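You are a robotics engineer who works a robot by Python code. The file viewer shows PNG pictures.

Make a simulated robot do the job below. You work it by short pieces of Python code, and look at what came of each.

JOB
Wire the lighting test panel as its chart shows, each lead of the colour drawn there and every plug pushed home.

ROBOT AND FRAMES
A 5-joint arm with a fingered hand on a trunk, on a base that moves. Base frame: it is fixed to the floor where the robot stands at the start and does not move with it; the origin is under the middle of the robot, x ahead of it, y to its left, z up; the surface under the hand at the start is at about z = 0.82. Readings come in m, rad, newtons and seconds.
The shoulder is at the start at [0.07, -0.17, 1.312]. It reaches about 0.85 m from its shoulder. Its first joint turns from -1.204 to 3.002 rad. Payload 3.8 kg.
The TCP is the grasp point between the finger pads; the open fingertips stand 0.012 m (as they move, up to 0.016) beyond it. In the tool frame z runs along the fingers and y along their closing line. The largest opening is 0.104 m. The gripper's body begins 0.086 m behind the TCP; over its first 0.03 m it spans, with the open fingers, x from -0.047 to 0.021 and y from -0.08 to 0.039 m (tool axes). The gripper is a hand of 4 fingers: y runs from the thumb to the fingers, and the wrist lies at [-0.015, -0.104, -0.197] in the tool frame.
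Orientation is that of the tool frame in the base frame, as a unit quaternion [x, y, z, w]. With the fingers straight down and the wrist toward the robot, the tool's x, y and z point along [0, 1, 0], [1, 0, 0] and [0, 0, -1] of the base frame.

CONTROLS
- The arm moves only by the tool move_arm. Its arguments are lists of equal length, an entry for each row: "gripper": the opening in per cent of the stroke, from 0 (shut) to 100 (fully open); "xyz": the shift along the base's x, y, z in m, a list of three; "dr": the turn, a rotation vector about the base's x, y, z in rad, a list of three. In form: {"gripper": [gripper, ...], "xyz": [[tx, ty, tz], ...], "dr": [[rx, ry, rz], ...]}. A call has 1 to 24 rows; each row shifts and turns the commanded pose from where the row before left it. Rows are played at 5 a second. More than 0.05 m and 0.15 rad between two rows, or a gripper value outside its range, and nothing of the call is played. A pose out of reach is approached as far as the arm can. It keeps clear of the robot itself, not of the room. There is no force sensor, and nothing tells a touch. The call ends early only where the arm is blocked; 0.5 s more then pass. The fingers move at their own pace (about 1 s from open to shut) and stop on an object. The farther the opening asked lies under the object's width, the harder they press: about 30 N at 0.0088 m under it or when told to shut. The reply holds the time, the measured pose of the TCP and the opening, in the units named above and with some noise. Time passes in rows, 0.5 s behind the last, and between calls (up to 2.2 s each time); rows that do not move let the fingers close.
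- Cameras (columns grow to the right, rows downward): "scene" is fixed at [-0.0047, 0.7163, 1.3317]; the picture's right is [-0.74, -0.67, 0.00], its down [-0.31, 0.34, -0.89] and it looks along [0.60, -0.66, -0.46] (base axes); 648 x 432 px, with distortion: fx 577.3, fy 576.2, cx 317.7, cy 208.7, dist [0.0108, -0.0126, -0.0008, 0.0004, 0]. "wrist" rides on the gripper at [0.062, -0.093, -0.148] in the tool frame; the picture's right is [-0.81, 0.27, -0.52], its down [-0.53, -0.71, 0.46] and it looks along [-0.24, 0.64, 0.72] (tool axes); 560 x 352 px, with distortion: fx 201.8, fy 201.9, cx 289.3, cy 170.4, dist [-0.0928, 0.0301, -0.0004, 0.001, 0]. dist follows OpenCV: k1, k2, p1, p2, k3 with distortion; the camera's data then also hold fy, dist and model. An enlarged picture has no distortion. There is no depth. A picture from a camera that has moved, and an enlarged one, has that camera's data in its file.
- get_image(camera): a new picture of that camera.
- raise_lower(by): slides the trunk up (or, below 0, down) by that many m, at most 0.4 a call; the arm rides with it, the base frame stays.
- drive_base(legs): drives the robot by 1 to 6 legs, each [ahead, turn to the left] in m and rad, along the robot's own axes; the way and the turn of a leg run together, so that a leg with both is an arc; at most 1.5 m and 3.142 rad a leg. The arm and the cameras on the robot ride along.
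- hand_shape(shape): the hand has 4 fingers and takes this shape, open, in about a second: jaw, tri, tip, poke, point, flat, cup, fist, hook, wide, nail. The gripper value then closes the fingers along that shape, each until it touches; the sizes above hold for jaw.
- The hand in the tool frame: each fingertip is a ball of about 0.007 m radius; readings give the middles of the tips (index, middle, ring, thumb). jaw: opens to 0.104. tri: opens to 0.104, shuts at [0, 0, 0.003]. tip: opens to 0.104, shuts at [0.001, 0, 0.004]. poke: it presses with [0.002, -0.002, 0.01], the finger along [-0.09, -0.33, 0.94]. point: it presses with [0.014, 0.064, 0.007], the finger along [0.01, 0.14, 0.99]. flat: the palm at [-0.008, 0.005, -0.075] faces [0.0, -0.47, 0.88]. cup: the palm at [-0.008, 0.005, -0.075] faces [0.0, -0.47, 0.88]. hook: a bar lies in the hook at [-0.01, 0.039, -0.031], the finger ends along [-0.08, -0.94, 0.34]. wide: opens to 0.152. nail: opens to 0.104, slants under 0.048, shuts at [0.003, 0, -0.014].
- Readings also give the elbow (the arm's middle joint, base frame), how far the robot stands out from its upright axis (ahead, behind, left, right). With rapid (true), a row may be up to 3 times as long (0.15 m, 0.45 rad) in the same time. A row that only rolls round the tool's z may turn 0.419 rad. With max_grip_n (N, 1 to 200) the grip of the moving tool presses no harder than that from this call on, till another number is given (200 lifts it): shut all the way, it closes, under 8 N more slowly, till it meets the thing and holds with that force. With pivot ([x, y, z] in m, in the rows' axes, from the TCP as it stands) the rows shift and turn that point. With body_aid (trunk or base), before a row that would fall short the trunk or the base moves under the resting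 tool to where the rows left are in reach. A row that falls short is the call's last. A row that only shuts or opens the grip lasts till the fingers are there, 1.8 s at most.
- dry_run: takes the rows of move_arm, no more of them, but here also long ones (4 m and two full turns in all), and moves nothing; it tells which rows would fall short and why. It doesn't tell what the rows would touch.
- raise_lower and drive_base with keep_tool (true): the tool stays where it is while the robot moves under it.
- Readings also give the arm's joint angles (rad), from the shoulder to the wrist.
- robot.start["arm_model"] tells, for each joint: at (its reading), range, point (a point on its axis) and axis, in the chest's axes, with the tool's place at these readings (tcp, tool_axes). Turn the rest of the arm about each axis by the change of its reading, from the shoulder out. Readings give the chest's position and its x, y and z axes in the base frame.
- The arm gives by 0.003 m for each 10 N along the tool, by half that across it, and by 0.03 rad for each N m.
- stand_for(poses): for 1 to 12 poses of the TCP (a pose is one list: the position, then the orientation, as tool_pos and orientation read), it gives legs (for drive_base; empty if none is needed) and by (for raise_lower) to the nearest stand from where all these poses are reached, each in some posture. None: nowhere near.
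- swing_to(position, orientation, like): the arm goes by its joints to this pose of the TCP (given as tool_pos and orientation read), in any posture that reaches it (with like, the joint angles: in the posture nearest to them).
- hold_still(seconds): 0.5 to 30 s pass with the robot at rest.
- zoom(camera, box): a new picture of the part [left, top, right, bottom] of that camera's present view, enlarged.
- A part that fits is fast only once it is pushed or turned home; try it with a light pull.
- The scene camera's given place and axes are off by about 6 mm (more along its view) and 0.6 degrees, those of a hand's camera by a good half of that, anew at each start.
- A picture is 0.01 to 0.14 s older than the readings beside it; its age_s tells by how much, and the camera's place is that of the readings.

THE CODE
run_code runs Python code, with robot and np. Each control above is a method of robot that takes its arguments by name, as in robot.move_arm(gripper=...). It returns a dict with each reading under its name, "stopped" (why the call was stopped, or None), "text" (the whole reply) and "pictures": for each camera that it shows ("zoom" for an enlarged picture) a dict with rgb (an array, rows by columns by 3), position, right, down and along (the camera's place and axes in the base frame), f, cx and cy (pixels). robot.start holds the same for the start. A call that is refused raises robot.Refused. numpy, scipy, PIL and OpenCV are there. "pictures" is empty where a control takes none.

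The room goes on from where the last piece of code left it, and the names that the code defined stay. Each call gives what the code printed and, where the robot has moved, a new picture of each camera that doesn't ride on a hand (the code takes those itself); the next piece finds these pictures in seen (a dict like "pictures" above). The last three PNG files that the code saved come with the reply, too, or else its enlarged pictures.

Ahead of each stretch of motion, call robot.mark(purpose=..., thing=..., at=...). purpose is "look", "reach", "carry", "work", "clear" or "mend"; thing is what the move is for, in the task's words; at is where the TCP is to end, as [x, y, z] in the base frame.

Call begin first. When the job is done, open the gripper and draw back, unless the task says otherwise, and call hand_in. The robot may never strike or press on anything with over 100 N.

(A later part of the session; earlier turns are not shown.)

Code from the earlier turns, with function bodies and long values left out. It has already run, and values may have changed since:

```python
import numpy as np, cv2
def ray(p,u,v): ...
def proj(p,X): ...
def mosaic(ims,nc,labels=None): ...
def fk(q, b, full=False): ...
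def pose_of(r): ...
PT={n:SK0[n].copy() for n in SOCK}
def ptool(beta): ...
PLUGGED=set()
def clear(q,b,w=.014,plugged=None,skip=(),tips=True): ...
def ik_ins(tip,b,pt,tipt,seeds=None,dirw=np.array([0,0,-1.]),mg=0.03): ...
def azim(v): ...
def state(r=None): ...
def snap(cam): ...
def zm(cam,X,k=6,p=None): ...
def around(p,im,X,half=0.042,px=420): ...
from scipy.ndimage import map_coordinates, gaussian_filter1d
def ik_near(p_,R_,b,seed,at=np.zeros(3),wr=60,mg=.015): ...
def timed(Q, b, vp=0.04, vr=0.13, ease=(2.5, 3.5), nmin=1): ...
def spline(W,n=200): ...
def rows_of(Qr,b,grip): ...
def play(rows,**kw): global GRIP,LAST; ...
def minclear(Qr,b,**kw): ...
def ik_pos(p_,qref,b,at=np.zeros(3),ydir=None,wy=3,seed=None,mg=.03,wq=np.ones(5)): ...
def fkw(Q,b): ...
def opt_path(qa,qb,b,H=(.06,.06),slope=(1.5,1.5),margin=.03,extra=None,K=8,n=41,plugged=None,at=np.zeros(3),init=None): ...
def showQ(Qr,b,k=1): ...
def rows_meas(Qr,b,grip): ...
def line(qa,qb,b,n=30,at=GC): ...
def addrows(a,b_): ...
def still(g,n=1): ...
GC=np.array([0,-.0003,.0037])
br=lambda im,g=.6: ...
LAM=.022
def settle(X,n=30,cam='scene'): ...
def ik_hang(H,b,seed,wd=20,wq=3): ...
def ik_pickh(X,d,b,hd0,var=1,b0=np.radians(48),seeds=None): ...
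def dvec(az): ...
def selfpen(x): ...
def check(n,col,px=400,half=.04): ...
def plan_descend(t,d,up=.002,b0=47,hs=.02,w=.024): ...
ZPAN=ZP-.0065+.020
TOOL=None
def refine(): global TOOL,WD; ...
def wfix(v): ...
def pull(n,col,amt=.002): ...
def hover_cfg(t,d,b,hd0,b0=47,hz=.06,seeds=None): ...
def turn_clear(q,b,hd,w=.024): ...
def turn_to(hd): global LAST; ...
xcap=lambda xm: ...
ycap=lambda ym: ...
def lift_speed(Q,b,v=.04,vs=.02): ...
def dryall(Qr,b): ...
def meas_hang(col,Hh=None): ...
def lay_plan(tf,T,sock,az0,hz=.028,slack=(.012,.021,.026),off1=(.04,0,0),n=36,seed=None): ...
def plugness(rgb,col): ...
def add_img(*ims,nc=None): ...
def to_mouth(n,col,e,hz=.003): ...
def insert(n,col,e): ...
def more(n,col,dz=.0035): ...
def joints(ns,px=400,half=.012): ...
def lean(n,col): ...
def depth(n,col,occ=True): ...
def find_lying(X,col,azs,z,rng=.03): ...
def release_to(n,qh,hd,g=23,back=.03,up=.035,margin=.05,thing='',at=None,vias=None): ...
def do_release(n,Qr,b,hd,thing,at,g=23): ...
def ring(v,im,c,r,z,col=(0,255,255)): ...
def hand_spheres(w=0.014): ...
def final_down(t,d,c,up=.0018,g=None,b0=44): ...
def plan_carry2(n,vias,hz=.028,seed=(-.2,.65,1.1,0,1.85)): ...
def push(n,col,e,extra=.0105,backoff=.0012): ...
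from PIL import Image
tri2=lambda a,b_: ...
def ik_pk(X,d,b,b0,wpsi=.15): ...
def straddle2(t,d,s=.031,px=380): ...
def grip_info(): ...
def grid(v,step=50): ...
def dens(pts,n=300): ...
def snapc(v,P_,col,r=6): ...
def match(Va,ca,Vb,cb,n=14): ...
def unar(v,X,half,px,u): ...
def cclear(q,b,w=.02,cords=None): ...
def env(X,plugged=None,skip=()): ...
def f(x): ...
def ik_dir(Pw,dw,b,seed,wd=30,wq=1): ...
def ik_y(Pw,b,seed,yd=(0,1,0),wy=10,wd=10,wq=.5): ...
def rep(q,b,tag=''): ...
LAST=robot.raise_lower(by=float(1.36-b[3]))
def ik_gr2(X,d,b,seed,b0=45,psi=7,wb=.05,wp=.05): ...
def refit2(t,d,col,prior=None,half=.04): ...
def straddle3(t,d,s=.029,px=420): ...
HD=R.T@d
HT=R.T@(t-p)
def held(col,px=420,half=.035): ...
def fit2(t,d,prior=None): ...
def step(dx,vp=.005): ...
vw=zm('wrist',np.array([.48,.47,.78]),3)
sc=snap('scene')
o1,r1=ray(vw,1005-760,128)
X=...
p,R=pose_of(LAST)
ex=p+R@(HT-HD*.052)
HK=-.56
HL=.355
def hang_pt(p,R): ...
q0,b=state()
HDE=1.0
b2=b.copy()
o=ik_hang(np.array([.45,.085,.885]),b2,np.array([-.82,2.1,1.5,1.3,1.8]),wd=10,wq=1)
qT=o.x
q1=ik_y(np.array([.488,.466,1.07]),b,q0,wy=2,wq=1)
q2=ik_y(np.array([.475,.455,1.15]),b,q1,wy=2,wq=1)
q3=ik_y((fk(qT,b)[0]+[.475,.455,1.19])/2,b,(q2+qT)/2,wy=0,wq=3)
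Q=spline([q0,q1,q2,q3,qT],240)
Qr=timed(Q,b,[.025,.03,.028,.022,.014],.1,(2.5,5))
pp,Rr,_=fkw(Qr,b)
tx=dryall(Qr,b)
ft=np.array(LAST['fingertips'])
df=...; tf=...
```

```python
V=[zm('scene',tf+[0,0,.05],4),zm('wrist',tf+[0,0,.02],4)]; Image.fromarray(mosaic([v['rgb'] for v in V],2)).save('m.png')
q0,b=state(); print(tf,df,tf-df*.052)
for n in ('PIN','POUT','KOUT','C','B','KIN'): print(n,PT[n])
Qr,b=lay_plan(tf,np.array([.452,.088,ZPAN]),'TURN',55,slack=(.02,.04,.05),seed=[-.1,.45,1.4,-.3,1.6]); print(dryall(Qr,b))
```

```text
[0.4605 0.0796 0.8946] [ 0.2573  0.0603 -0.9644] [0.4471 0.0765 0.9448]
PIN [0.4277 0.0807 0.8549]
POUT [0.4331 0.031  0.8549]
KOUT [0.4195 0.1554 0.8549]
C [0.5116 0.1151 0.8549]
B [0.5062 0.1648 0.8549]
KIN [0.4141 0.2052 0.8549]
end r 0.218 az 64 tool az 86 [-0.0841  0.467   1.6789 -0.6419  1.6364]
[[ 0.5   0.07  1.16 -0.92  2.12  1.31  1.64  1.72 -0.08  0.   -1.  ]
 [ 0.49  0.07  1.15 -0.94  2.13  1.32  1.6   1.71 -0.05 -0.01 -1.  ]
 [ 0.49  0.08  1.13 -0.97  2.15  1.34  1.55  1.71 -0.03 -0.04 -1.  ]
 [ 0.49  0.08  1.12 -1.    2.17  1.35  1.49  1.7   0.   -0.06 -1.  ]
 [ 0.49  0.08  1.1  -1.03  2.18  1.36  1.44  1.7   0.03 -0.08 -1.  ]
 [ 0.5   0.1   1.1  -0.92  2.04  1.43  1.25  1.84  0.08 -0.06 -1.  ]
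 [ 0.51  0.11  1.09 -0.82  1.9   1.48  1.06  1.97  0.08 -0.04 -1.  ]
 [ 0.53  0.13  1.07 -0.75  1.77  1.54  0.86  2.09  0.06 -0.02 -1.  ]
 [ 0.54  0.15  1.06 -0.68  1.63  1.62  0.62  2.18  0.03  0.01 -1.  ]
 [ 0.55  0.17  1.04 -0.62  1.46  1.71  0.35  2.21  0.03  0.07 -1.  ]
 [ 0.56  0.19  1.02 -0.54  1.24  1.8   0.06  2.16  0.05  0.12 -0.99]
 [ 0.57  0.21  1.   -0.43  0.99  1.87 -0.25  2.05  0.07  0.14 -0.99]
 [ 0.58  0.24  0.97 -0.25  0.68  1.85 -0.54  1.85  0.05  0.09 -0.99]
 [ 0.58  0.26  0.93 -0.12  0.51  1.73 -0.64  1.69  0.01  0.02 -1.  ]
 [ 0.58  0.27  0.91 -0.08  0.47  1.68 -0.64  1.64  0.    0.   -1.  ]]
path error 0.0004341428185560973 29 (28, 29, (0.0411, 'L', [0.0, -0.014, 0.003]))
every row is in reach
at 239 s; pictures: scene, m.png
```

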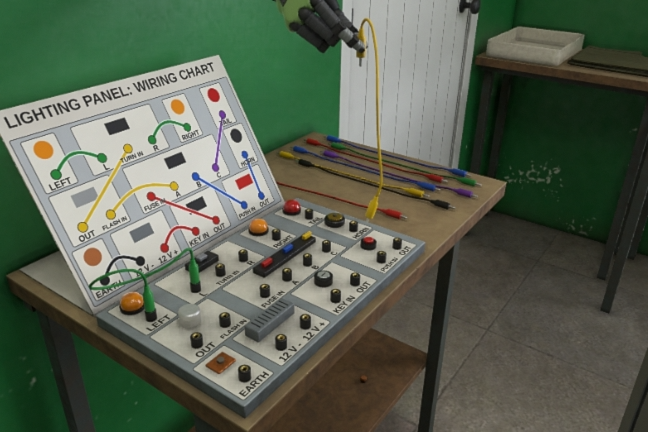

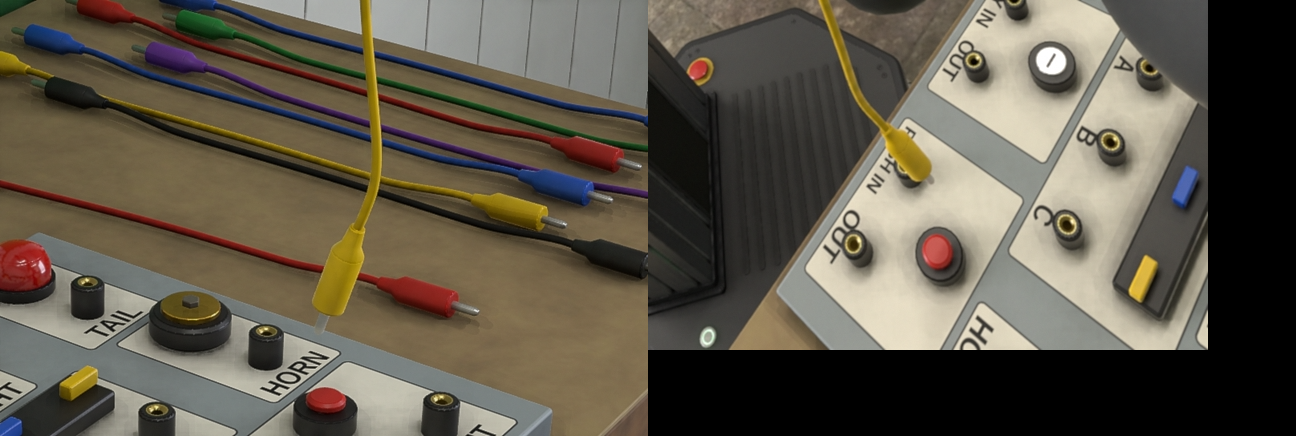

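```python
TT=np.array([.449,.080,ZPAN]); Qr,b=lay_plan(tf,TT,'TURN',55,slack=(.007,.018,.04),seed=[-.1,.45,1.4,-.3,1.6]); tx=dryall(Qr,b); print(tx)
pp=fkw(Qr,b)[0]; k=int(np.argmin(np.abs(pp[:,1]-.185))); print(k,pp[k])
QLAY=Qr
if 'every row' in tx:
    robot.mark(purpose='carry',thing='yellow lead: loose plug laid on the free patch, held plug to TURN IN',at=[float(x) for x in pp[-1]])
    Qa=np.r_[Qr[:k],[Qr[k-1]+(Qr[k]-Qr[k-1])*.7,Qr[k]]]; play(rows_of(Qa,b,0)); grip_info()
    X=np.array([.462,.11,.86]); V=[zm('scene',X,4),zm('wrist',X,3)]; Image.fromarray(mosaic([v['rgb'] for v in V],2)).save('m.png')
```

```text
end r 0.226 az 64 tool az 86 [-0.0841  0.467   1.6789 -0.6419  1.6364]
[[ 0.5   0.07  1.16 -0.92  2.12  1.31  1.64  1.72 -0.08  0.   -1.  ]
 [ 0.49  0.07  1.15 -0.94  2.13  1.32  1.6   1.71 -0.06 -0.01 -1.  ]
 [ 0.49  0.07  1.13 -0.98  2.14  1.33  1.56  1.71 -0.04 -0.04 -1.  ]
 [ 0.49  0.07  1.12 -1.01  2.15  1.35  1.51  1.7  -0.02 -0.06 -1.  ]
 [ 0.48  0.07  1.1  -1.04  2.16  1.36  1.46  1.7  -0.   -0.08 -1.  ]
 [ 0.5   0.09  1.1  -0.91  2.02  1.42  1.28  1.85  0.05 -0.05 -1.  ]
 [ 0.51  0.11  1.09 -0.8   1.89  1.47  1.1   1.99  0.06 -0.03 -1.  ]
 [ 0.53  0.14  1.08 -0.72  1.77  1.53  0.88  2.12  0.04 -0.01 -1.  ]
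 [ 0.54  0.16  1.07 -0.65  1.63  1.61  0.63  2.2   0.03  0.03 -1.  ]
 [ 0.56  0.18  1.05 -0.59  1.46  1.71  0.35  2.22  0.04  0.09 -1.  ]
 [ 0.56  0.2   1.03 -0.51  1.24  1.8   0.05  2.17  0.06  0.14 -0.99]
 [ 0.57  0.21  1.01 -0.41  0.98  1.87 -0.25  2.05  0.08  0.15 -0.99]
 [ 0.58  0.24  0.97 -0.24  0.68  1.84 -0.54  1.85  0.06  0.09 -0.99]
 [ 0.58  0.26  0.93 -0.12  0.51  1.73 -0.63  1.69  0.01  0.02 -1.  ]
 [ 0.58  0.27  0.91 -0.08  0.47  1.68 -0.64  1.64  0.    0.   -1.  ]]
path error 0.0006349565973022534 29 (28, 29, (0.0411, 'L', [0.0, -0.014, 0.003]))
every row is in reach
18 [0.5567 0.1817 1.053 ]
t 243.4 stop None p [0.556  0.1825 1.0517] w 0.0085 q [-0.586  1.461  1.709  0.351  2.224] b [ 0.0013 -0.0008  0.9894  1.3595] model err [-0.6 -0.5 -1.4] [ 2.2  1.9 -0.1]
t 243.4 w 0.0085 [ 0.3 10.7  4. ] [ -0.6 -11.5   2.5] gap 22.3 dOUT 1.7
at 244 s; pictures: scene, m.png
```

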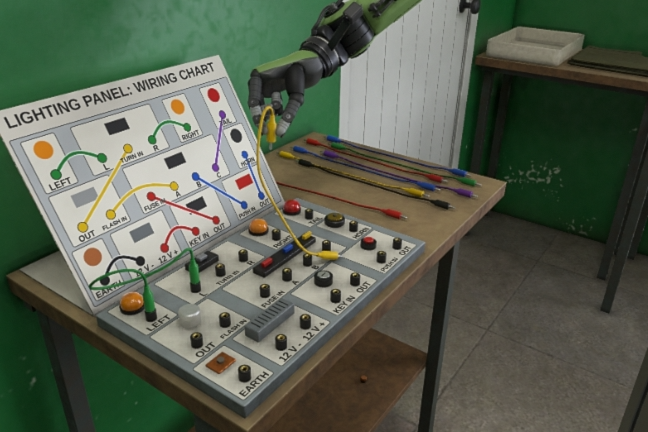

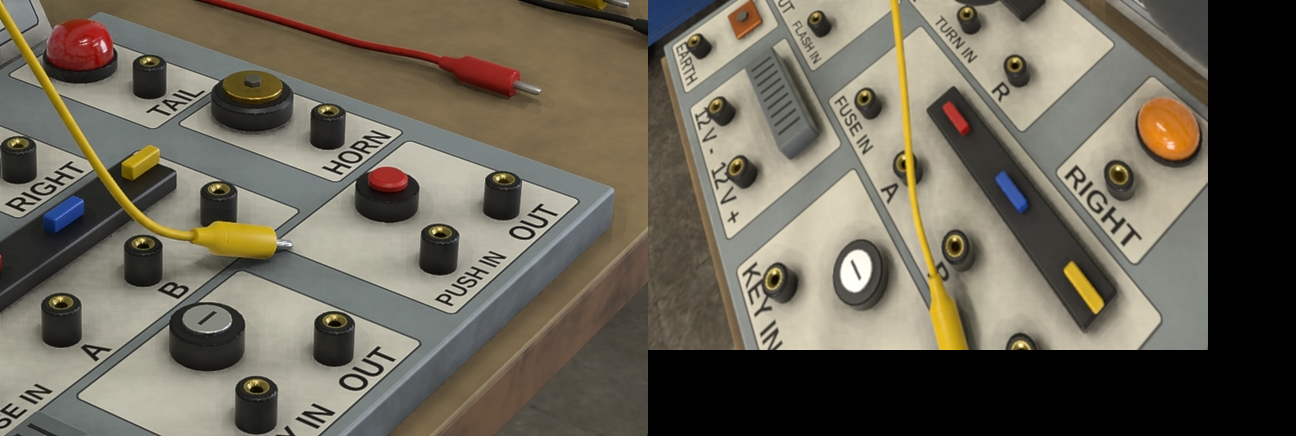

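```python
Qa=np.r_[[QLAY[k],QLAY[k]+(QLAY[k+1]-QLAY[k])*.3],QLAY[k+1:]]; play(rows_of(Qa,b,0)); grip_info(); e=check('TURN','y',380)
(t2,d2),im=find_lying(np.array([.489,.143]),'y',range(215,280,10),.849); add_img(im)
```

```text
t 247.0 stop None p [0.5813 0.2722 0.9151] w 0.0085 q [-0.084  0.468  1.676 -0.637  1.634] b [-0.0006 -0.0006  0.9894  1.3616] model err [ 0.7 -0.3 -0.2] [-0.2  0.7  1.3]
t 247.0 w 0.0085 [ 0.3 10.7  4. ] [ -0.6 -11.5   2.5] gap 22.3 dOUT 1.7
refine ['FUSE', 'A', 'FLASH', 'FOUT'] cost 0.8 tool-reading mm [ 0.5  1.3 -0.3]
held [-0.0224  0.0007  0.0202] [-0.7913  0.0038  0.6114] beta 52.3 out -0.2 s 28.0 y 1.0 [(93, 0.09, [-0.8, 0.3]), (58, 0.17, [0.2, -0.2])]
tip-TURN [ 1.3  0.7 29.6] dir [ 0.007 -0.063 -0.998] tips [0.0003, 0.0107, 0.004] [-0.0006, -0.0115, 0.0025]
found 8.8 [0.4822 0.1192 0.8483] az -101.2 el -2.6 [(125, 0.16, [0.0, 0.0])]
at 247 s; pictures: scene, m.png
```

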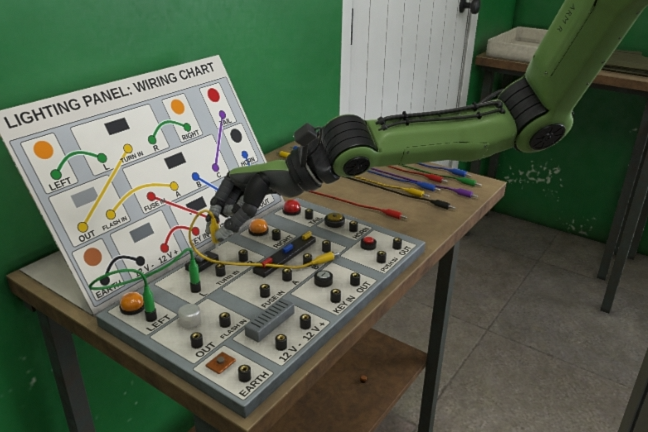

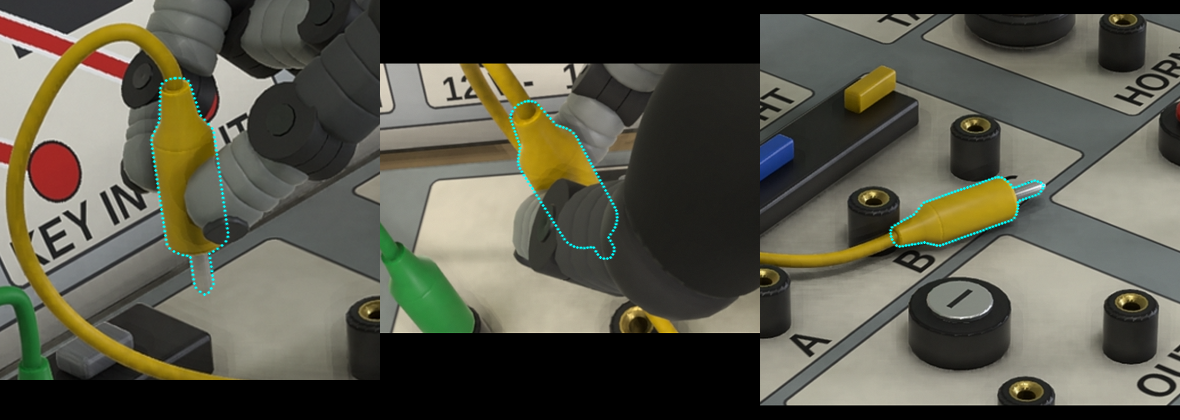

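```python
X=PT['TURN']+[-.02,0,.01]; Vs=zm('scene',X,4); Vw=wfix(zm('wrist',X,2.5)); Image.fromarray(mosaic([Vs['rgb'],Vw['rgb']],2)).save('m.png')
```

```text
at 247 s; pictures: m.png
```

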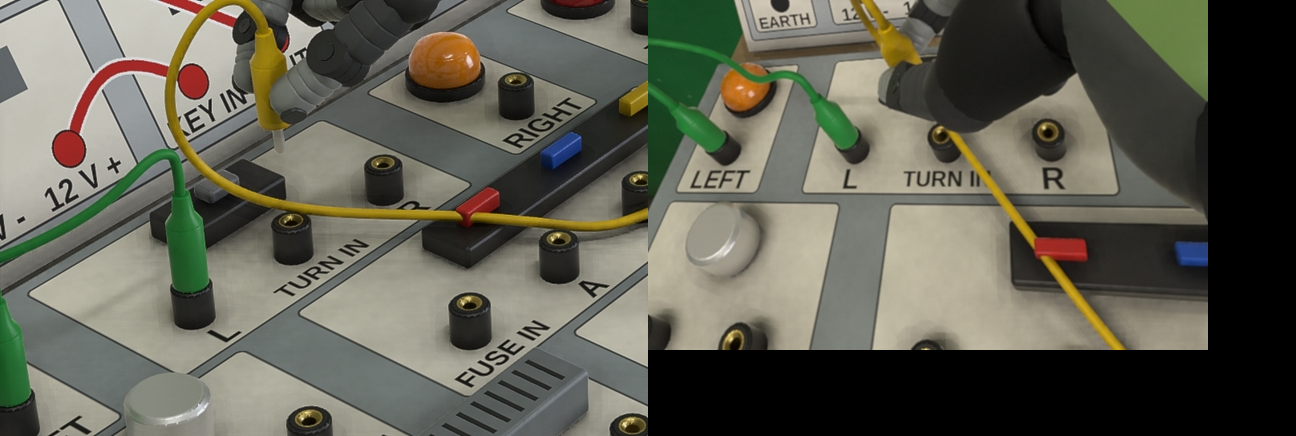

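```python
cs=snapc(Vs,dens([(172,90),(176,135),(205,177),(250,200),(300,209),(360,212),(420,215),(455,217)]),'y',5)
cw=snapc(Vw,dens(np.array([(950,133),(975,165),(1000,198),(1030,238)])-[648,0]),'y',5)
C=match(Vw,cw,Vs,cs,7); print(np.c_[(C[:,:3]-PT['TURN'])*1000,C[:,3:]].round(1))
```

```text
[[ -0.2  -4.9   2.8   0.1 168. ]
 [ -7.1 -12.5   1.2   0.  192. ]
 [-14.2 -19.6   0.3   0.  215. ]
 [-21.2 -26.2  -0.1   0.1 237. ]
 [-27.9 -32.4  -0.4   0.  258. ]
 [-34.1 -38.1  -0.8   0.1 277. ]
 [-39.9 -43.5  -1.3   0.1 295. ]]
at 247 s; pictures: none, as the robot has not moved
```

```python
q0,b=state(); p0,R0_=fk(q0,b); tip0=p0+R0_@HT
q1=ik_ins(tip0+[-.02,.006,.006],b,HD,HT,[q0]).x; q2=ik_ins(tip0+[-.038,.012,-.004],b,HD,HT,[q1]).x; q3=ik_ins(tip0+[-.034,.012,-.02],b,HD,HT,[q2]).x
Qr=timed(spline([q0,q1,q2,q3]),b,.014,.08,(1.5,1.5)); print(len(Qr),minclear(Qr,b),dryall(Qr,b))
robot.mark(purpose='carry',thing='yellow plug, its cord led off the socket TURN IN',at=[float(x) for x in fk(q3,b)[0]])
play(rows_of(Qr,b,0)); refine(); X=PT['TURN']+[-.01,0,.01]; Vs=zm('scene',X,4); Vw=wfix(zm('wrist',X,2.5)); Image.fromarray(mosaic([Vs['rgb'],Vw['rgb']],2)).save('m.png')
```

```text
7 (6, 7, (0.0287, 'L', [0.001, 0.014, 0.004])) every row is in reach
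t 248.7 stop None p [0.5466 0.2811 0.8922] w 0.0085 q [-0.129  0.398  1.646 -0.496  1.602] b [-0.0008 -0.0007  0.9894  1.3616] model err [ 1.2 -0.5 -2.1] [-3.6 -2.3 -0.4]
refine ['FUSE', 'FLASH', 'FOUT'] cost 2.1 tool-reading mm [-0.3  0.6  1.3]
at 249 s; pictures: scene, m.png
```

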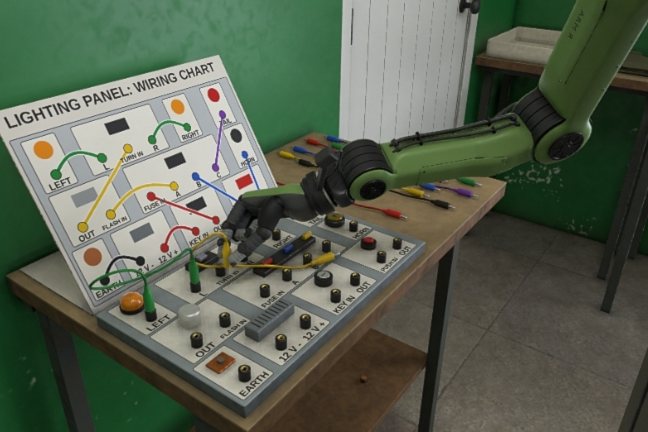

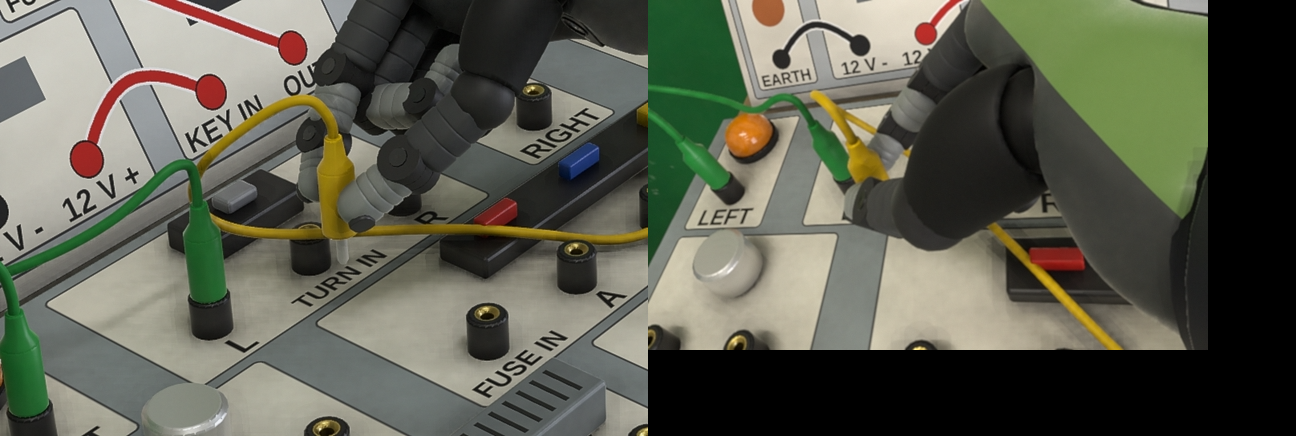

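```python
X=PT['TURN']+[0,0,.005]; Vs=zm('scene',X,6); im=br(Vs['rgb'],.75)
for dz,c in ((0.002,(255,0,255)),(-.004,(0,255,255))):
    for s_ in np.linspace(-.03,.03,13):
        for off in (.0092,):
            u=proj(Vs,PT['TURN']+dvec(50)*s_+dvec(140)*off+[0,0,dz]); cv2.circle(im,tuple((u*16).astype(int).tolist()),20,c,-1,cv2.LINE_AA,4)
Image.fromarray(around(Vs,im,X,.05,700)).save('m.png')
```

```text
at 249 s; pictures: m.png
```

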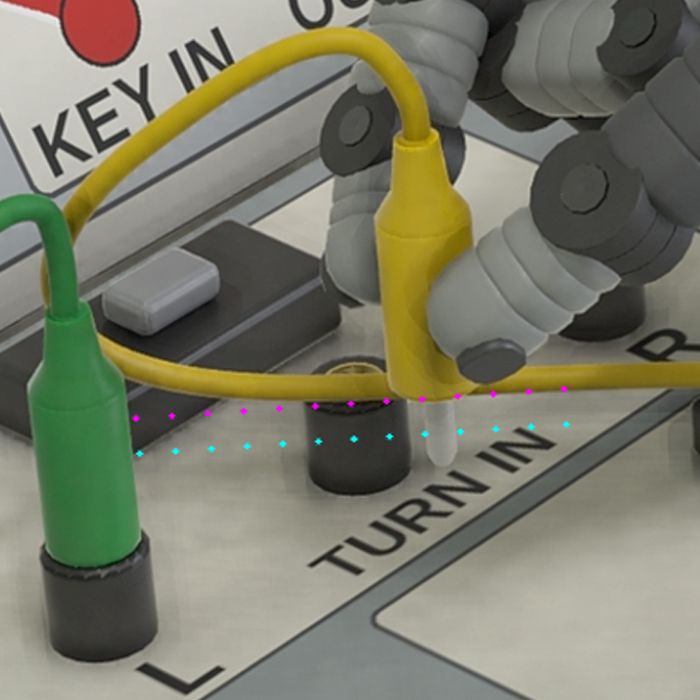

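```python
q0,b=state(); p0,R0_=fk(q0,b); tip0=p0+R0_@HT; print(tip0)
q1=ik_ins(np.array([tip0[0]-.01,tip0[1]+.012,.858]),b,HD,HT,[q0]).x; q2=ik_ins(np.array([tip0[0]-.010,tip0[1]+.016,.847]),b,HD,HT,[q1]).x
q3=ik_ins(np.array([tip0[0]+.006,tip0[1]+.005,.853]),b,HD,HT,[q2]).x; q4=ik_ins(PT['TURN']+[-.015,.005,.0055],b,HD,HT,[q3]).x; q5=ik_ins(PT['TURN']+[-.0005,-.0006,.0065],b,HD,HT,[q4]).x
Qa=timed(spline([q0,q1,q2]),b,.011,.08,(1.2,1.2)); Qb=timed(spline([q2,q3,q4,q5]),b,.011,.08,(1.2,2)); Qr=np.r_[Qa,Qb[1:]]; mc=minclear(Qr,b,skip=['TURN']); tx=dryall(Qr,b); print(len(Qr),mc,tx)
if mc[2][0]>.005 and 'every row' in tx:
    robot.mark(purpose='carry',thing='yellow plug to socket TURN IN',at=[float(x) for x in fk(q5,b)[0]])
    play(rows_of(Qr,b,0)); e=check('TURN','y',450)
```

```text
[0.5459 0.284  0.8642]
12 (4, 12, (0.0182, 'fuses', [-0.027, 0.016, -0.039])) every row is in reach
t 251.1 stop None p [0.5833 0.2722 0.892 ] w 0.0087 q [-0.086  0.447  1.562 -0.473  1.651] b [-0.0006 -0.0007  0.9894  1.3616] model err [1.6 0.3 0.9] [ 2.8  1.4 -0.3]
refine ['FUSE', 'A', 'FLASH', 'FOUT'] cost 1.1 tool-reading mm [-0.9  1.1 -1. ]
held [-0.0224  0.0006  0.0208] [-0.7829 -0.0117  0.622 ] beta 51.5 out -0.4 s 28.5 y 1.0 [(91, 0.09, [-0.8, 0.3]), (54, 0.14, [0.2, -0.2])]
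tip-TURN [1.6 2.8 5.4] dir [-0.014  0.011 -1.   ] tips [0.0003, 0.0107, 0.004] [0.0, -0.0108, 0.0028]
at 251 s; pictures: scene, m.png
```

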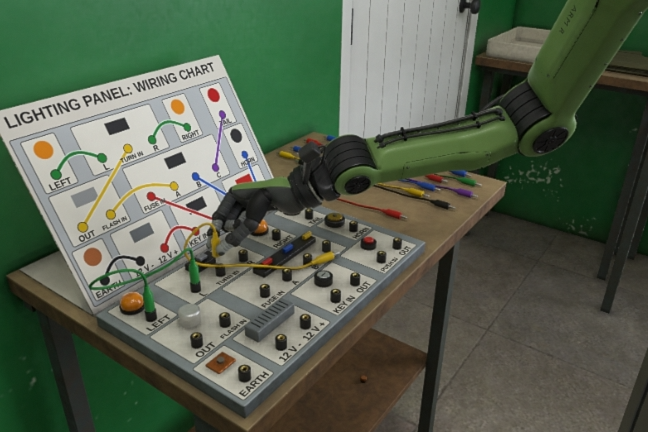

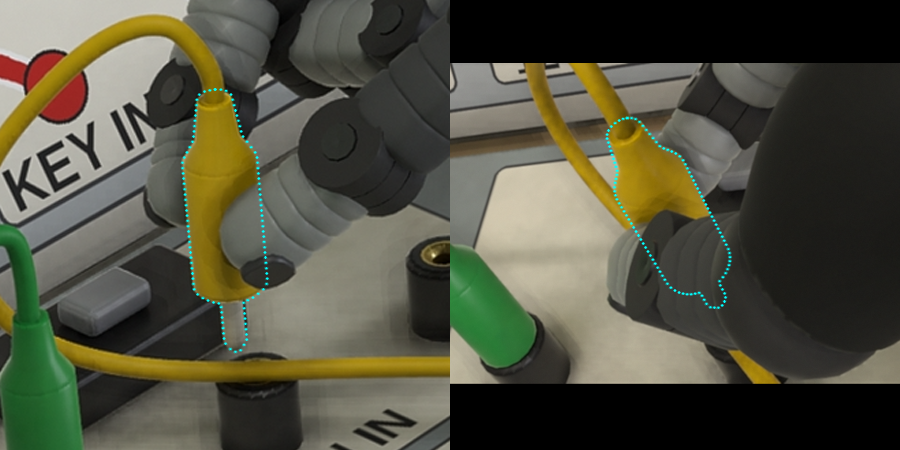

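```python
q0,b=state(); W=[q0]
for X in (PT['TURN']+[.016,-.016,.009],PT['TURN']+[.029,-.037,.004],PT['TURN']+[.029,-.039,-.008]): W.append(ik_ins(X,b,HD,HT,[W[-1]]).x)
Qr=timed(spline(W),b,.013,.08,(1.2,1.5)); mc=minclear(Qr,b); tx=dryall(Qr,b); print(len(Qr),mc,tx)
if mc[2][0]>.005 and 'every row' in tx:
    robot.mark(purpose='mend',thing='yellow cord, led off the socket TURN IN',at=[float(x) for x in fk(W[-1],b)[0]])
    play(rows_of(Qr,b,0)); refine(); X=PT['TURN']+[0,0,.005]; Vs=zm('scene',X,6); Vw=wfix(zm('wrist',X,4)); Image.fromarray(mosaic([br(Vs['rgb'],.8),Vw['rgb']],2)).save('m.png')
```

```text
7 (6, 7, (0.0135, 'R', [0.0, -0.014, 0.003])) every row is in reach
t 253.0 stop None p [0.612  0.2322 0.8763] w 0.0087 q [-0.122  0.534  1.482 -0.372  1.737] b [-0.0007 -0.0006  0.9894  1.3616] model err [ 1.5 -0.2 -1.5] [ 0.   2.6 -0.9]
refine ['R'] cost 0.5 tool-reading mm [-0.6  0.3  0. ]
at 253 s; pictures: scene, m.png
```

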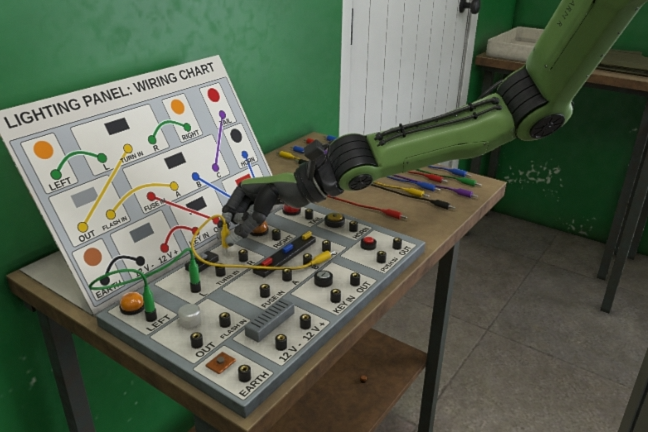

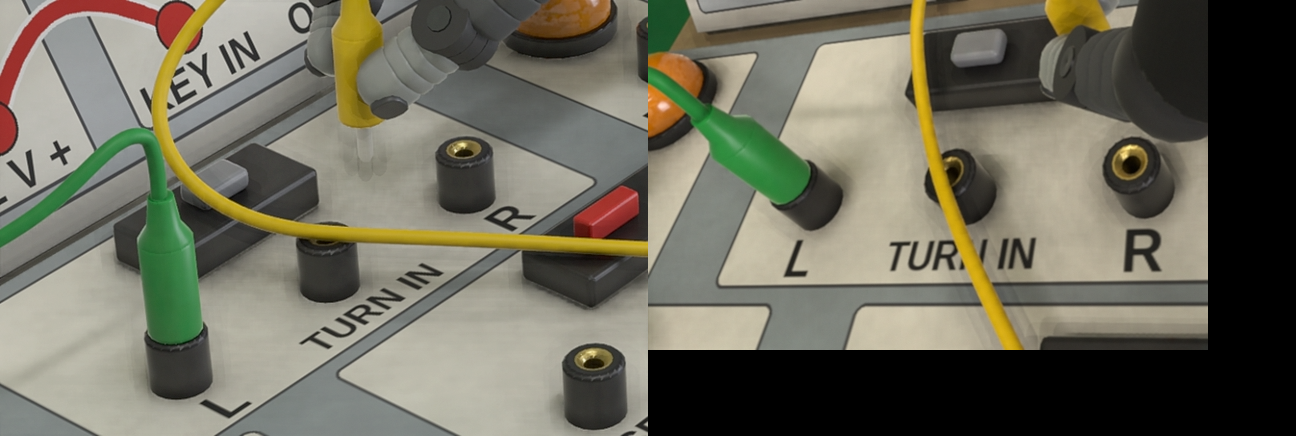

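```python
q0,b=state(); W=[q0]
for X in ([.022,-.03,.035],[0,-.005,.068],[-.027,.008,.062],[-.031,.009,.03],[-.028,.008,.004]): W.append(ik_ins(PT['TURN']+X,b,HD,HT,[W[-1]]).x)
Qr=timed(spline(W),b,.018,.08,(1.5,2)); mc=minclear(Qr,b); tx=dryall(Qr,b); print(len(Qr),mc,tx)
if mc[2][0]>.005 and 'every row' in tx:
    robot.mark(purpose='mend',thing='yellow cord, lifted off the socket TURN IN and set beside it',at=[float(x) for x in fk(W[-1],b)[0]])
    play(rows_of(Qr,b,0)); refine(); X=PT['TURN']+[0,0,.005]; Vs=zm('scene',X,6); Vw=wfix(zm('wrist',X,3)); Image.fromarray(mosaic([br(Vs['rgb'],.8),Vw['rgb']],2)).save('m.png')
```

```text
13 (0, 13, (0.0141, 'R', [0.0, -0.014, 0.003])) every row is in reach
t 255.9 stop None p [0.5537 0.2802 0.8914] w 0.0087 q [-0.119  0.407  1.62  -0.478  1.583] b [-0.0006 -0.0007  0.9894  1.3616] model err [0.7 0.4 0.1] [-0.6  3.8  0.6]
refine ['FUSE', 'FLASH', 'FOUT'] cost 0.6 tool-reading mm [-0.2  0.  -1.3]
at 256 s; pictures: scene, m.png
```

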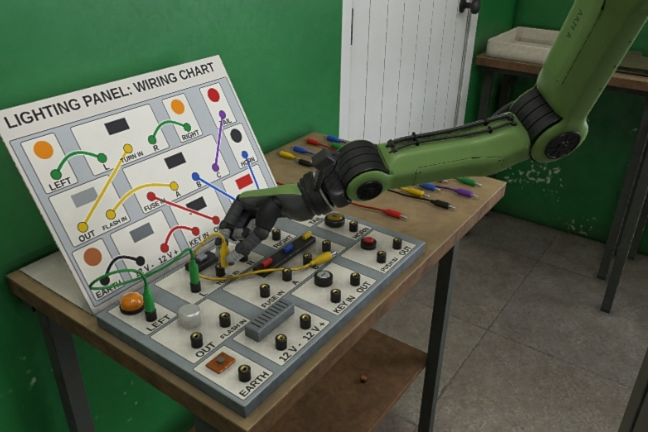

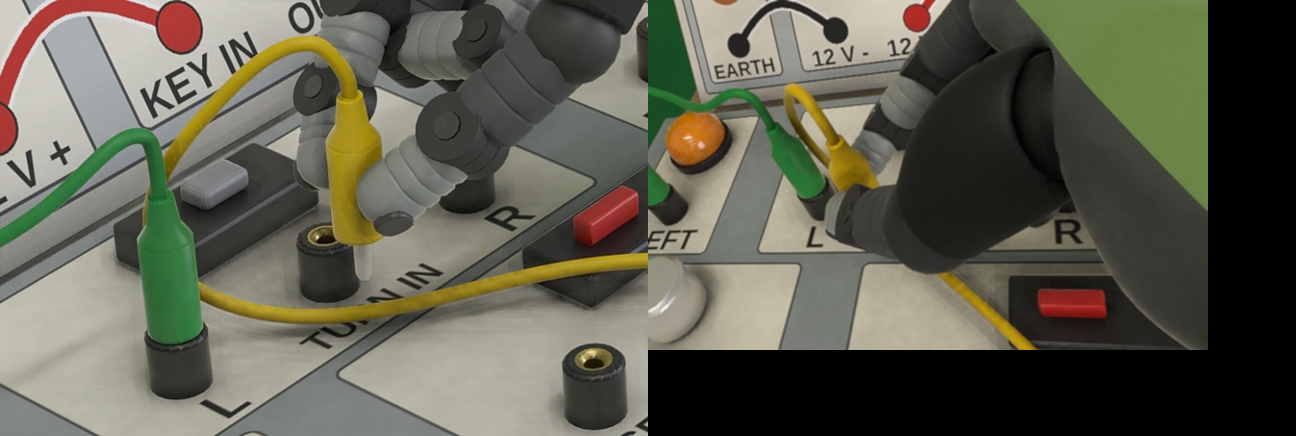

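```python
q0,b=state(); W=[q0]
for X in ([-.014,.004,.007],[-.0006,-.0012,.004]): W.append(ik_ins(PT['TURN']+X,b,HD,HT,[W[-1]]).x)
robot.mark(purpose='carry',thing='yellow plug to socket TURN IN',at=[float(x) for x in fk(W[-1],b)[0]])
play(rows_meas(timed(spline(W),b,.011,.08,(1.2,2)),b,0),max_grip_n=18); e=check('TURN','y',420)
```

```text
t 257.5 stop None p [0.5798 0.2703 0.8881] w 0.0084 q [-0.098  0.447  1.559 -0.449  1.632] b [-0.0007 -0.0006  0.9894  1.3616] model err [1.7 0.8 0.4] [ 0.5 -1.3  1.2]
refine ['FUSE', 'A', 'FLASH', 'FOUT'] cost 1.2 tool-reading mm [-0.5 -0.1 -0.7]
held [-0.0229  0.0017  0.0212] [-0.7867  0.0137  0.6172] beta 51.9 out -0.0 s 28.8 y 0.8 [(90, 0.07, [-0.6, 0.0]), (61, 0.13, [0.1, -0.1])]
tip-TURN [-0.  -0.8  1.5] dir [ 0.028 -0.003 -1.   ] tips [0.0003, 0.0107, 0.004] [-0.0006, -0.0098, 0.0028]
at 258 s; pictures: scene, m.png
```

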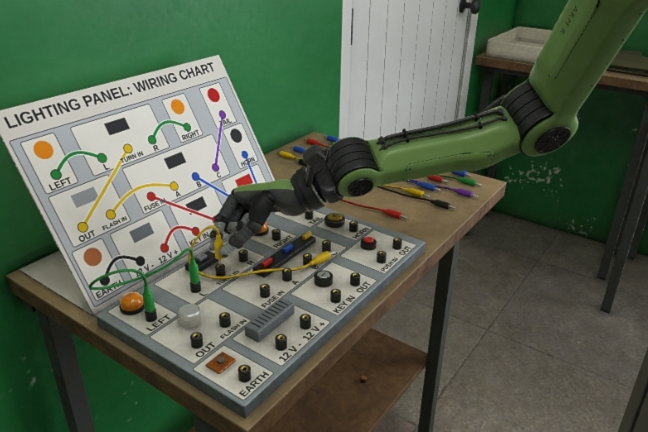

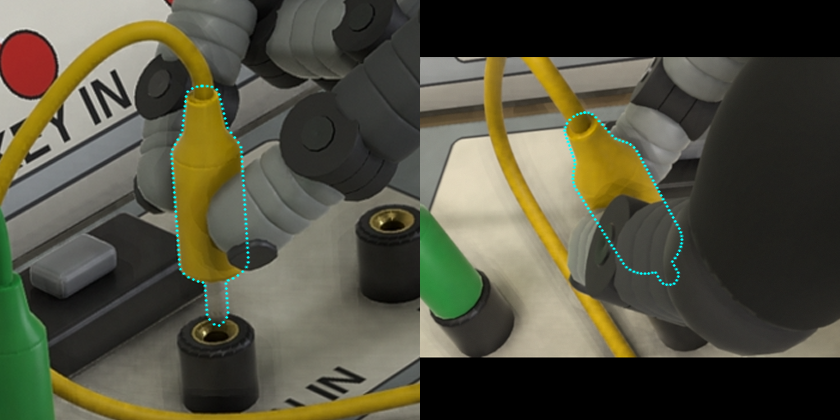

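```python
dp=push('TURN','y',e); a_=np.array(Image.open('m.png'))
if dp>.0129: dp=pull('TURN','y')
add_img(a_,joints(['TURN','L'],380))
```

```text
t 259.2 stop None p [0.5793 0.2717 0.869 ] w 0.0087 q [-0.075  0.422  1.475 -0.384  1.62 ] b [-0.0011 -0.0015  0.9891  1.3616] model err [-0.5  1.1 -0.7] [ 0.9 -3.1 -1.3]
TURN depth mm 13.48 lean [ 0.012 -0.017] [(85, 0.08, [0.0, -0.0])]
hand moved 18.8 of 25.4 [0.0009, 0.0099, 0.0018] [0.0024, -0.0095, 0.003]
t 260.0 stop None p [0.5799 0.2701 0.8719] w 0.0086 q [-0.08   0.426  1.497 -0.415  1.623] b [ 0.0011 -0.0016  0.9896  1.3607] model err [-1.1  0.7  0.8] [-1.4  0.5  1.1]
TURN depth mm 13.38 lean [ 0.017 -0.015] [(94, 0.07, [0.0, -0.0])]
at 260 s; pictures: scene, m.png
```

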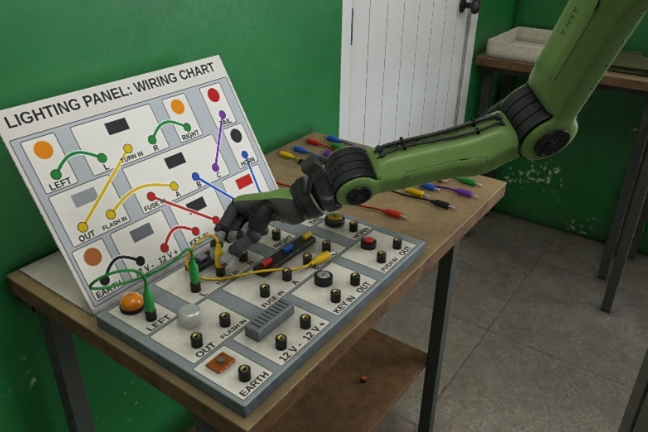

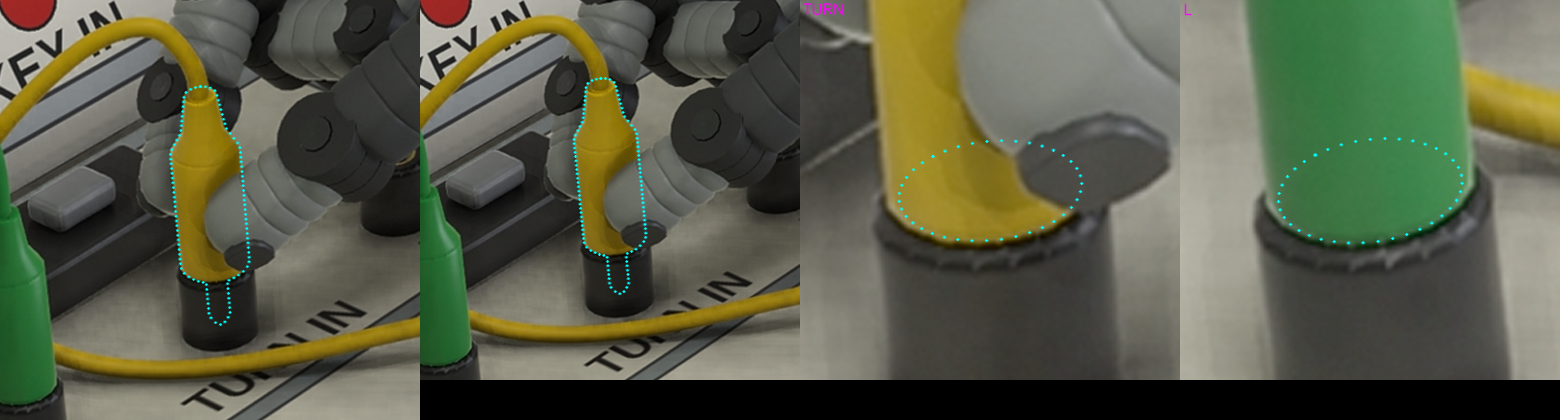

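```python
PLUGGED.add('TURN'); (t,d),im=find_lying(np.array([.487,.145]),'y',range(235,290,10),.8475); Image.fromarray(im).save('m.png')
q0,b=state(); print('grip pt',t-d*.029)
for z in (1.36,1.40,1.4546):
  for b0 in (42,48):
    bb=b.copy(); bb[3]=z; X=t-d*.029+[0,0,.001]
    o=ik_pickh(X,d,bb,1.5,b0=np.radians(b0),seeds=[np.r_[s_,h_,np.radians(b0),0] for s_ in ([.3,.6,.7,-1.8,1.5],[-.1,.6,1.3,-1.8,1.3],[-.4,.9,1.5,-1.6,1.5]) for h_ in (1.4,1.8)]); bb[2]=o.x[5]
    hd_=ptool(o.x[6]); o2=ik_ins(PT['FOUT']-[0,0,.0134],bb,hd_,GC+hd_*.029,[np.array([-.4,.8,1.3,0,1.9])])
    print(z,b0,round(o.cost,1),o.x[:6].round(2),np.degrees(o.x[6:]).round(1),clear(o.x[:5],bb,.021,skip=['panel'])[:2],'| FOUT',round(o2.cost,1),o2.x.round(2),round(azim(fk(o2.x,bb)[1][:,2])),clear(o2.x,bb,.012,skip=['FOUT']))
```

```text
found 8.8 [0.4918 0.1186 0.8472] az -93.2 el -1.2 [(121, 0.14, [-0.0, 0.0])]
grip pt [0.4934 0.1476 0.8478]
1.36 42 4.3 [-0.32  0.68  1.73 -1.95  1.36  1.49] [53.6 -0.4] (0.0001, 'B') | FOUT 0.0 [-0.42  0.81  1.42  0.03  2.01] 123 (0.0032, 'can', [-0.028, 0.025, -0.037])
1.36 48 1.0 [-0.32  0.68  1.73 -1.95  1.37  1.49] [53.7 -0.2] (0.0, 'B') | FOUT 0.0 [-0.42  0.81  1.42  0.04  2.01] 123 (0.0031, 'can', [-0.028, 0.025, -0.037])
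1.4 42 0.0 [-0.3   0.64  1.43 -1.91  1.34  1.63] [42. -0.] (-0.0015, 'B') | FOUT 0.0 [-0.52  0.88  1.31  0.07  1.97] 131 (0.0131, 'can', [-0.028, 0.025, -0.037])
1.4 48 0.0 [-0.32  0.64  1.52 -1.87  1.38  1.59] [48. -0.] (-0.0008, 'B') | FOUT 0.0 [-0.45  0.81  1.27  0.13  1.96] 128 (0.008, 'can', [-0.028, 0.025, -0.037])
1.4546 42 0.0 [-0.28  0.59  1.17 -1.72  1.39  1.71] [42. -0.] (-0.0015, 'B') | FOUT 0.0 [-0.43  0.76  1.01  0.27  1.88] 132 (0.0131, 'can', [-0.028, 0.025, -0.037])
1.4546 48 0.0 [-0.31  0.59  1.28 -1.69  1.45  1.67] [48. -0.] (-0.0008, 'B') | FOUT 0.0 [-0.36  0.71  0.94  0.35  1.88] 129 (0.008, 'can', [-0.028, 0.025, -0.037])
at 260 s; pictures: m.png
```

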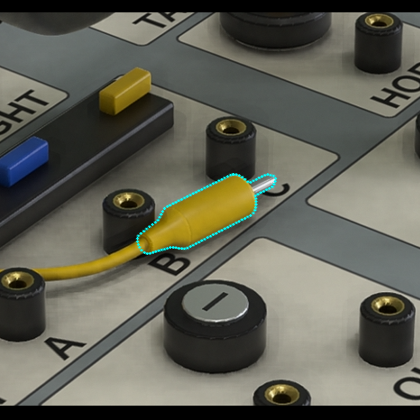

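```python
GS=.027; bb=b.copy(); bb[3]=1.40
qg,qh,bb=hover_cfg(t,d,bb,1.6,46,.065,seeds=[np.r_[-.3,.64,1.5,-1.87,1.38,1.6,.8,0]])
q0,b=state(); p0,R0_=fk(q0,b); qr=ik_pos(p0-R0_[:,2]*.03+[0,0,.03],q0,b)
Q=opt_path(qr,qh,b,H=(.05,.05),slope=(1,1),margin=.05,extra=lambda t,Q,p,R:selfpen(Q)*60); Q=np.r_[spline([q0,qr],30),Q[1:]]; Q=gaussian_filter1d(Q,5,axis=0,mode='nearest'); Q[0]=q0; Q[-1]=qh
Qr=timed(Q,b,[.025,.045,.045,.045,.045,.045],.145,(2,3)); tx=dryall(Qr,b); mc=minclear(Qr[3:],b,w=.024); b1=b.copy(); b1[3]=1.40; tc=turn_clear(qh,b1,bb[2]); showQ(Qr,b,2); print(tx,mc,tc)
if 'every row' in tx and mc[2][0]>.012 and tc[0]>.015:
    robot.mark(purpose='clear',thing='yellow plug in socket TURN IN',at=[float(x) for x in fk(Qr[3],b)[0]]); play(still(21))
    robot.mark(purpose='reach',thing='second plug of the yellow lead',at=[float(x) for x in t-d*GS]); play(rows_meas(Qr,b,21))
    LAST=robot.raise_lower(by=float(1.40-state()[1][3])); turn_to(bb[2]); t,d=refit2(t,d,'y',None,.045)
```

```text
grasp 0.0 [-0.318  0.643  1.5   -1.888  1.368  1.598] [46.  0.] (0.0014, 'B', [0.003, 0.026, -0.011])
hover [-0.549  0.786  1.896 -1.957  1.555] [ 8.  -7.5  8.3]
[[ 0.582  0.266  0.876 -0.092  0.441  1.514 -0.411  1.624]
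 [ 0.581  0.242  0.922 -0.201  0.579  1.688 -0.412  1.63 ]
 [ 0.578  0.189  0.932 -0.299  0.719  1.894 -0.756  1.606]
 [ 0.571  0.127  0.928 -0.383  0.815  2.022 -1.068  1.583]
 [ 0.56   0.058  0.925 -0.456  0.88   2.104 -1.361  1.562]
 [ 0.545 -0.015  0.926 -0.519  0.916  2.141 -1.626  1.545]
 [ 0.526 -0.086  0.924 -0.567  0.914  2.115 -1.846  1.535]
 [ 0.502 -0.144  0.897 -0.566  0.833  1.978 -1.951  1.545]
 [ 0.491 -0.16   0.878 -0.549  0.786  1.896 -1.957  1.555]]
every row is in reach (0, 15, (0.0321, 'TURN', [0.0, -0.019, 0.003])) (0.0485, 'button', [0.0, -0.019, 0.003])
t 261.5 stop None p [0.5793 0.2707 0.8707] w 0.0224 q [-0.082  0.426  1.497 -0.415  1.623] b [ 0.0011 -0.0015  0.9894  1.3609] model err [-1.2  2.1  0.3] [-1.5  2.5 -1.9]
t 265.5 stop None p [ 0.4894 -0.1611  0.8767] w 0.0224 q [-0.559  0.789  1.892 -1.941  1.557] b [ 0.0012 -0.0016  0.9894  1.3609] model err [-2.2  2.1  0.4] [ 1.  -1.  -0.3]
t 268.9 stop None p [0.4915 0.1538 0.9152] w 0.0224 q [-0.557  0.791  1.897 -1.953  1.56 ] b [0.0009 0.0007 1.6109 1.3991] model err [-2.  -1.4 -1.8] [ 0.3  1.4 -2.7]
refine ['B', 'C', 'A', 'KOUT', 'KIN', 'PIN', 'FUSE'] cost 0.7 tool-reading mm [0.9 0.6 0.4]
moved mm [ 1.8 -2.5 -1.9] grip pt [ 2.3 -2.5 -2.2] [-0.0698 -0.9975 -0.0098] [(121, 0.14, [-0.0, -0.0]), (123, 0.08, [-0.1, 0.2])]
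at 269 s; pictures: scene, m.png
```

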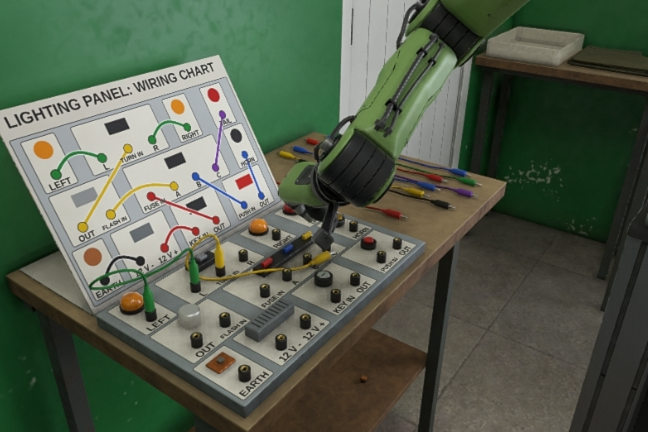

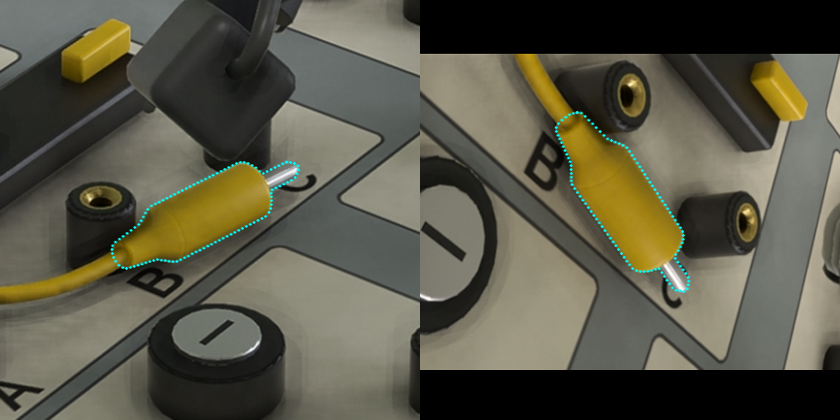

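```python
GS=.028; t[2]=max(t[2],.8455); corr=TOOL[0]-pose_of(LAST)[0]
Qr,b,be=plan_descend(t-corr*.6,d,up=.0015,b0=46,w=.0224); tx=dryall(Qr,b); print(tx,[clear(q,b,.0224,skip=['panel'])[:2] for q in Qr[-4:]])
if 'every row' in tx: play(rows_meas(Qr,b,21)); c=straddle3(t,d,GS)
```

```text
grasp 0.05 [-0.3036  0.6394  1.4488 -1.9002  1.3498] [43.9461  0.0962] (0.0025, 'B', [0.004, 0.026, -0.018])
rot at 2cm [-2.7485 -0.1131  0.4523]
every row is in reach [(0.0129, 'B'), (0.0052, 'B'), (0.0029, 'B'), (0.0025, 'B')]
t 270.6 stop None p [0.4963 0.146  0.8507] w 0.0224 q [-0.3    0.644  1.447 -1.904  1.344] b [0.0007 0.0008 1.6104 1.3991] model err [-1.3 -1.3 -1.1] [0.1 2.2 2. ]
refine ['A', 'KIN', 'FUSE'] cost 2.3 tool-reading mm [ 0.7  0.4 -0.4]
plug - GC: along -0.1 y -0.9 out 1.9 dir in tool [-0.693 -0.002  0.721] w 0.0224 [[-0.0002, 0.0188, 0.0046], [-0.0012, -0.0173, 0.003]]
at 271 s; pictures: scene, m.png
```

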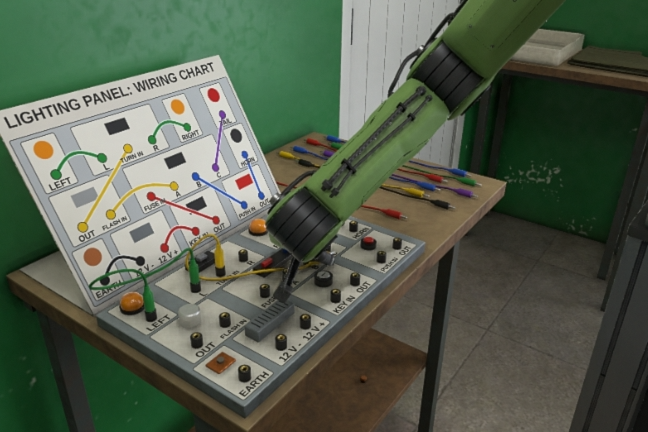

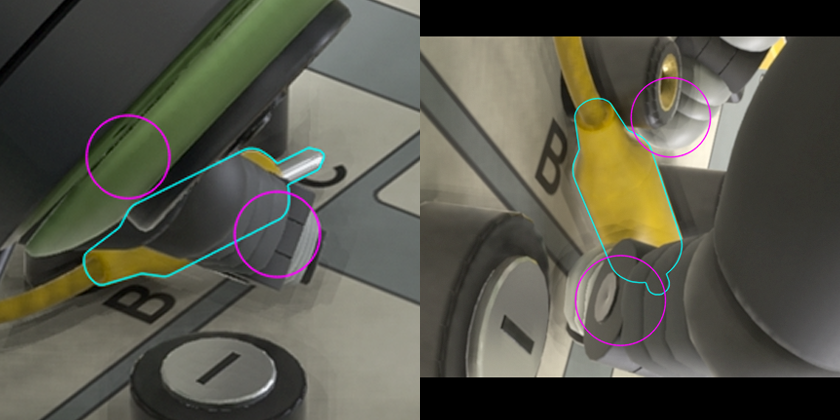

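```python
def pinch2(t,d,c,col,lift=.035,out=.0008,lat=np.zeros(3),F=15,maxdown=.0012):
    global HT,HD
    q0,b=state(); p0,R0_=fk(q0,b); ct=R0_.T@c; hd=R0_.T@d; ov=np.cross([0,1.,0],hd)
    dx=R0_@(np.array([0,ct[1]*.7,0])+ov*np.clip(ct@ov-out,-.002,maxdown)); q1=ik_near(p0+dx,R0_,b,q0)
    play(addrows(rows_of(np.array([q0,q1]),b,GRIP),still(0,2)),max_grip_n=F); grip_info()
    p,R=pose_of(LAST); HT=R.T@(t-p); HD=R.T@d; ft=np.array(LAST['fingertips']); m=(ft[0]+ft[3])/2; HT[1]+=(m-(HT-HD*GS))[1]
    q0,b=state(); p0,_=fk(q0,b); q1=ik_pos(p0+[0,0,lift]+lat,q0,b,mg=.04)
    play(rows_of(timed(line(q0,q1,b),b,.014,.08,(2,1.5)),b,0)); grip_info(); return held(col,380)
robot.mark(purpose='carry',thing='second plug of the yellow lead',at=[float(x) for x in PT['FOUT']+[0,0,.06]])
V=pinch2(t,d,c,'y',lat=np.array([-.003,0,0]))
```

```text
t 271.6 stop None p [0.498  0.1462 0.8516] w 0.0053 q [-0.3    0.644  1.449 -1.904  1.346] b [0.0005 0.0003 1.6103 1.3985] model err [ 0.8 -1.2  0.3] [ 0.4 -1.4 -0.7]
t 271.6 w 0.0053 [ 0.  12.6  6.4] [ -0.5 -14.1   3. ] gap 26.9 dOUT 2.9
t 273.2 stop None p [0.4921 0.1461 0.8842] w 0.005 q [-0.394  0.695  1.648 -1.963  1.283] b [ 0.0003 -0.0002  1.6104  1.3976] model err [-0.4 -0.5  0.9] [0.3 0.9 0.8]
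t 273.2 w 0.0050 [ 0.9 10.7  5.6] [ -0.4 -11.7   2.6] gap 22.6 dOUT 3.1
refine ['B', 'A', 'KOUT', 'KIN', 'FUSE', 'VP'] cost 1.6 tool-reading mm [ 0.5  0.3 -0.6]
held [-0.0185  0.0017  0.0238] [-0.7221  0.0654  0.6887] beta 46.4 out 1.3 s 27.3 y 0.4 [(19, 0.04, [-0.2, 0.1]), (70, 0.21, [0.0, 0.0])]
   out_GC 1.8
at 273 s; pictures: scene, m.png
```

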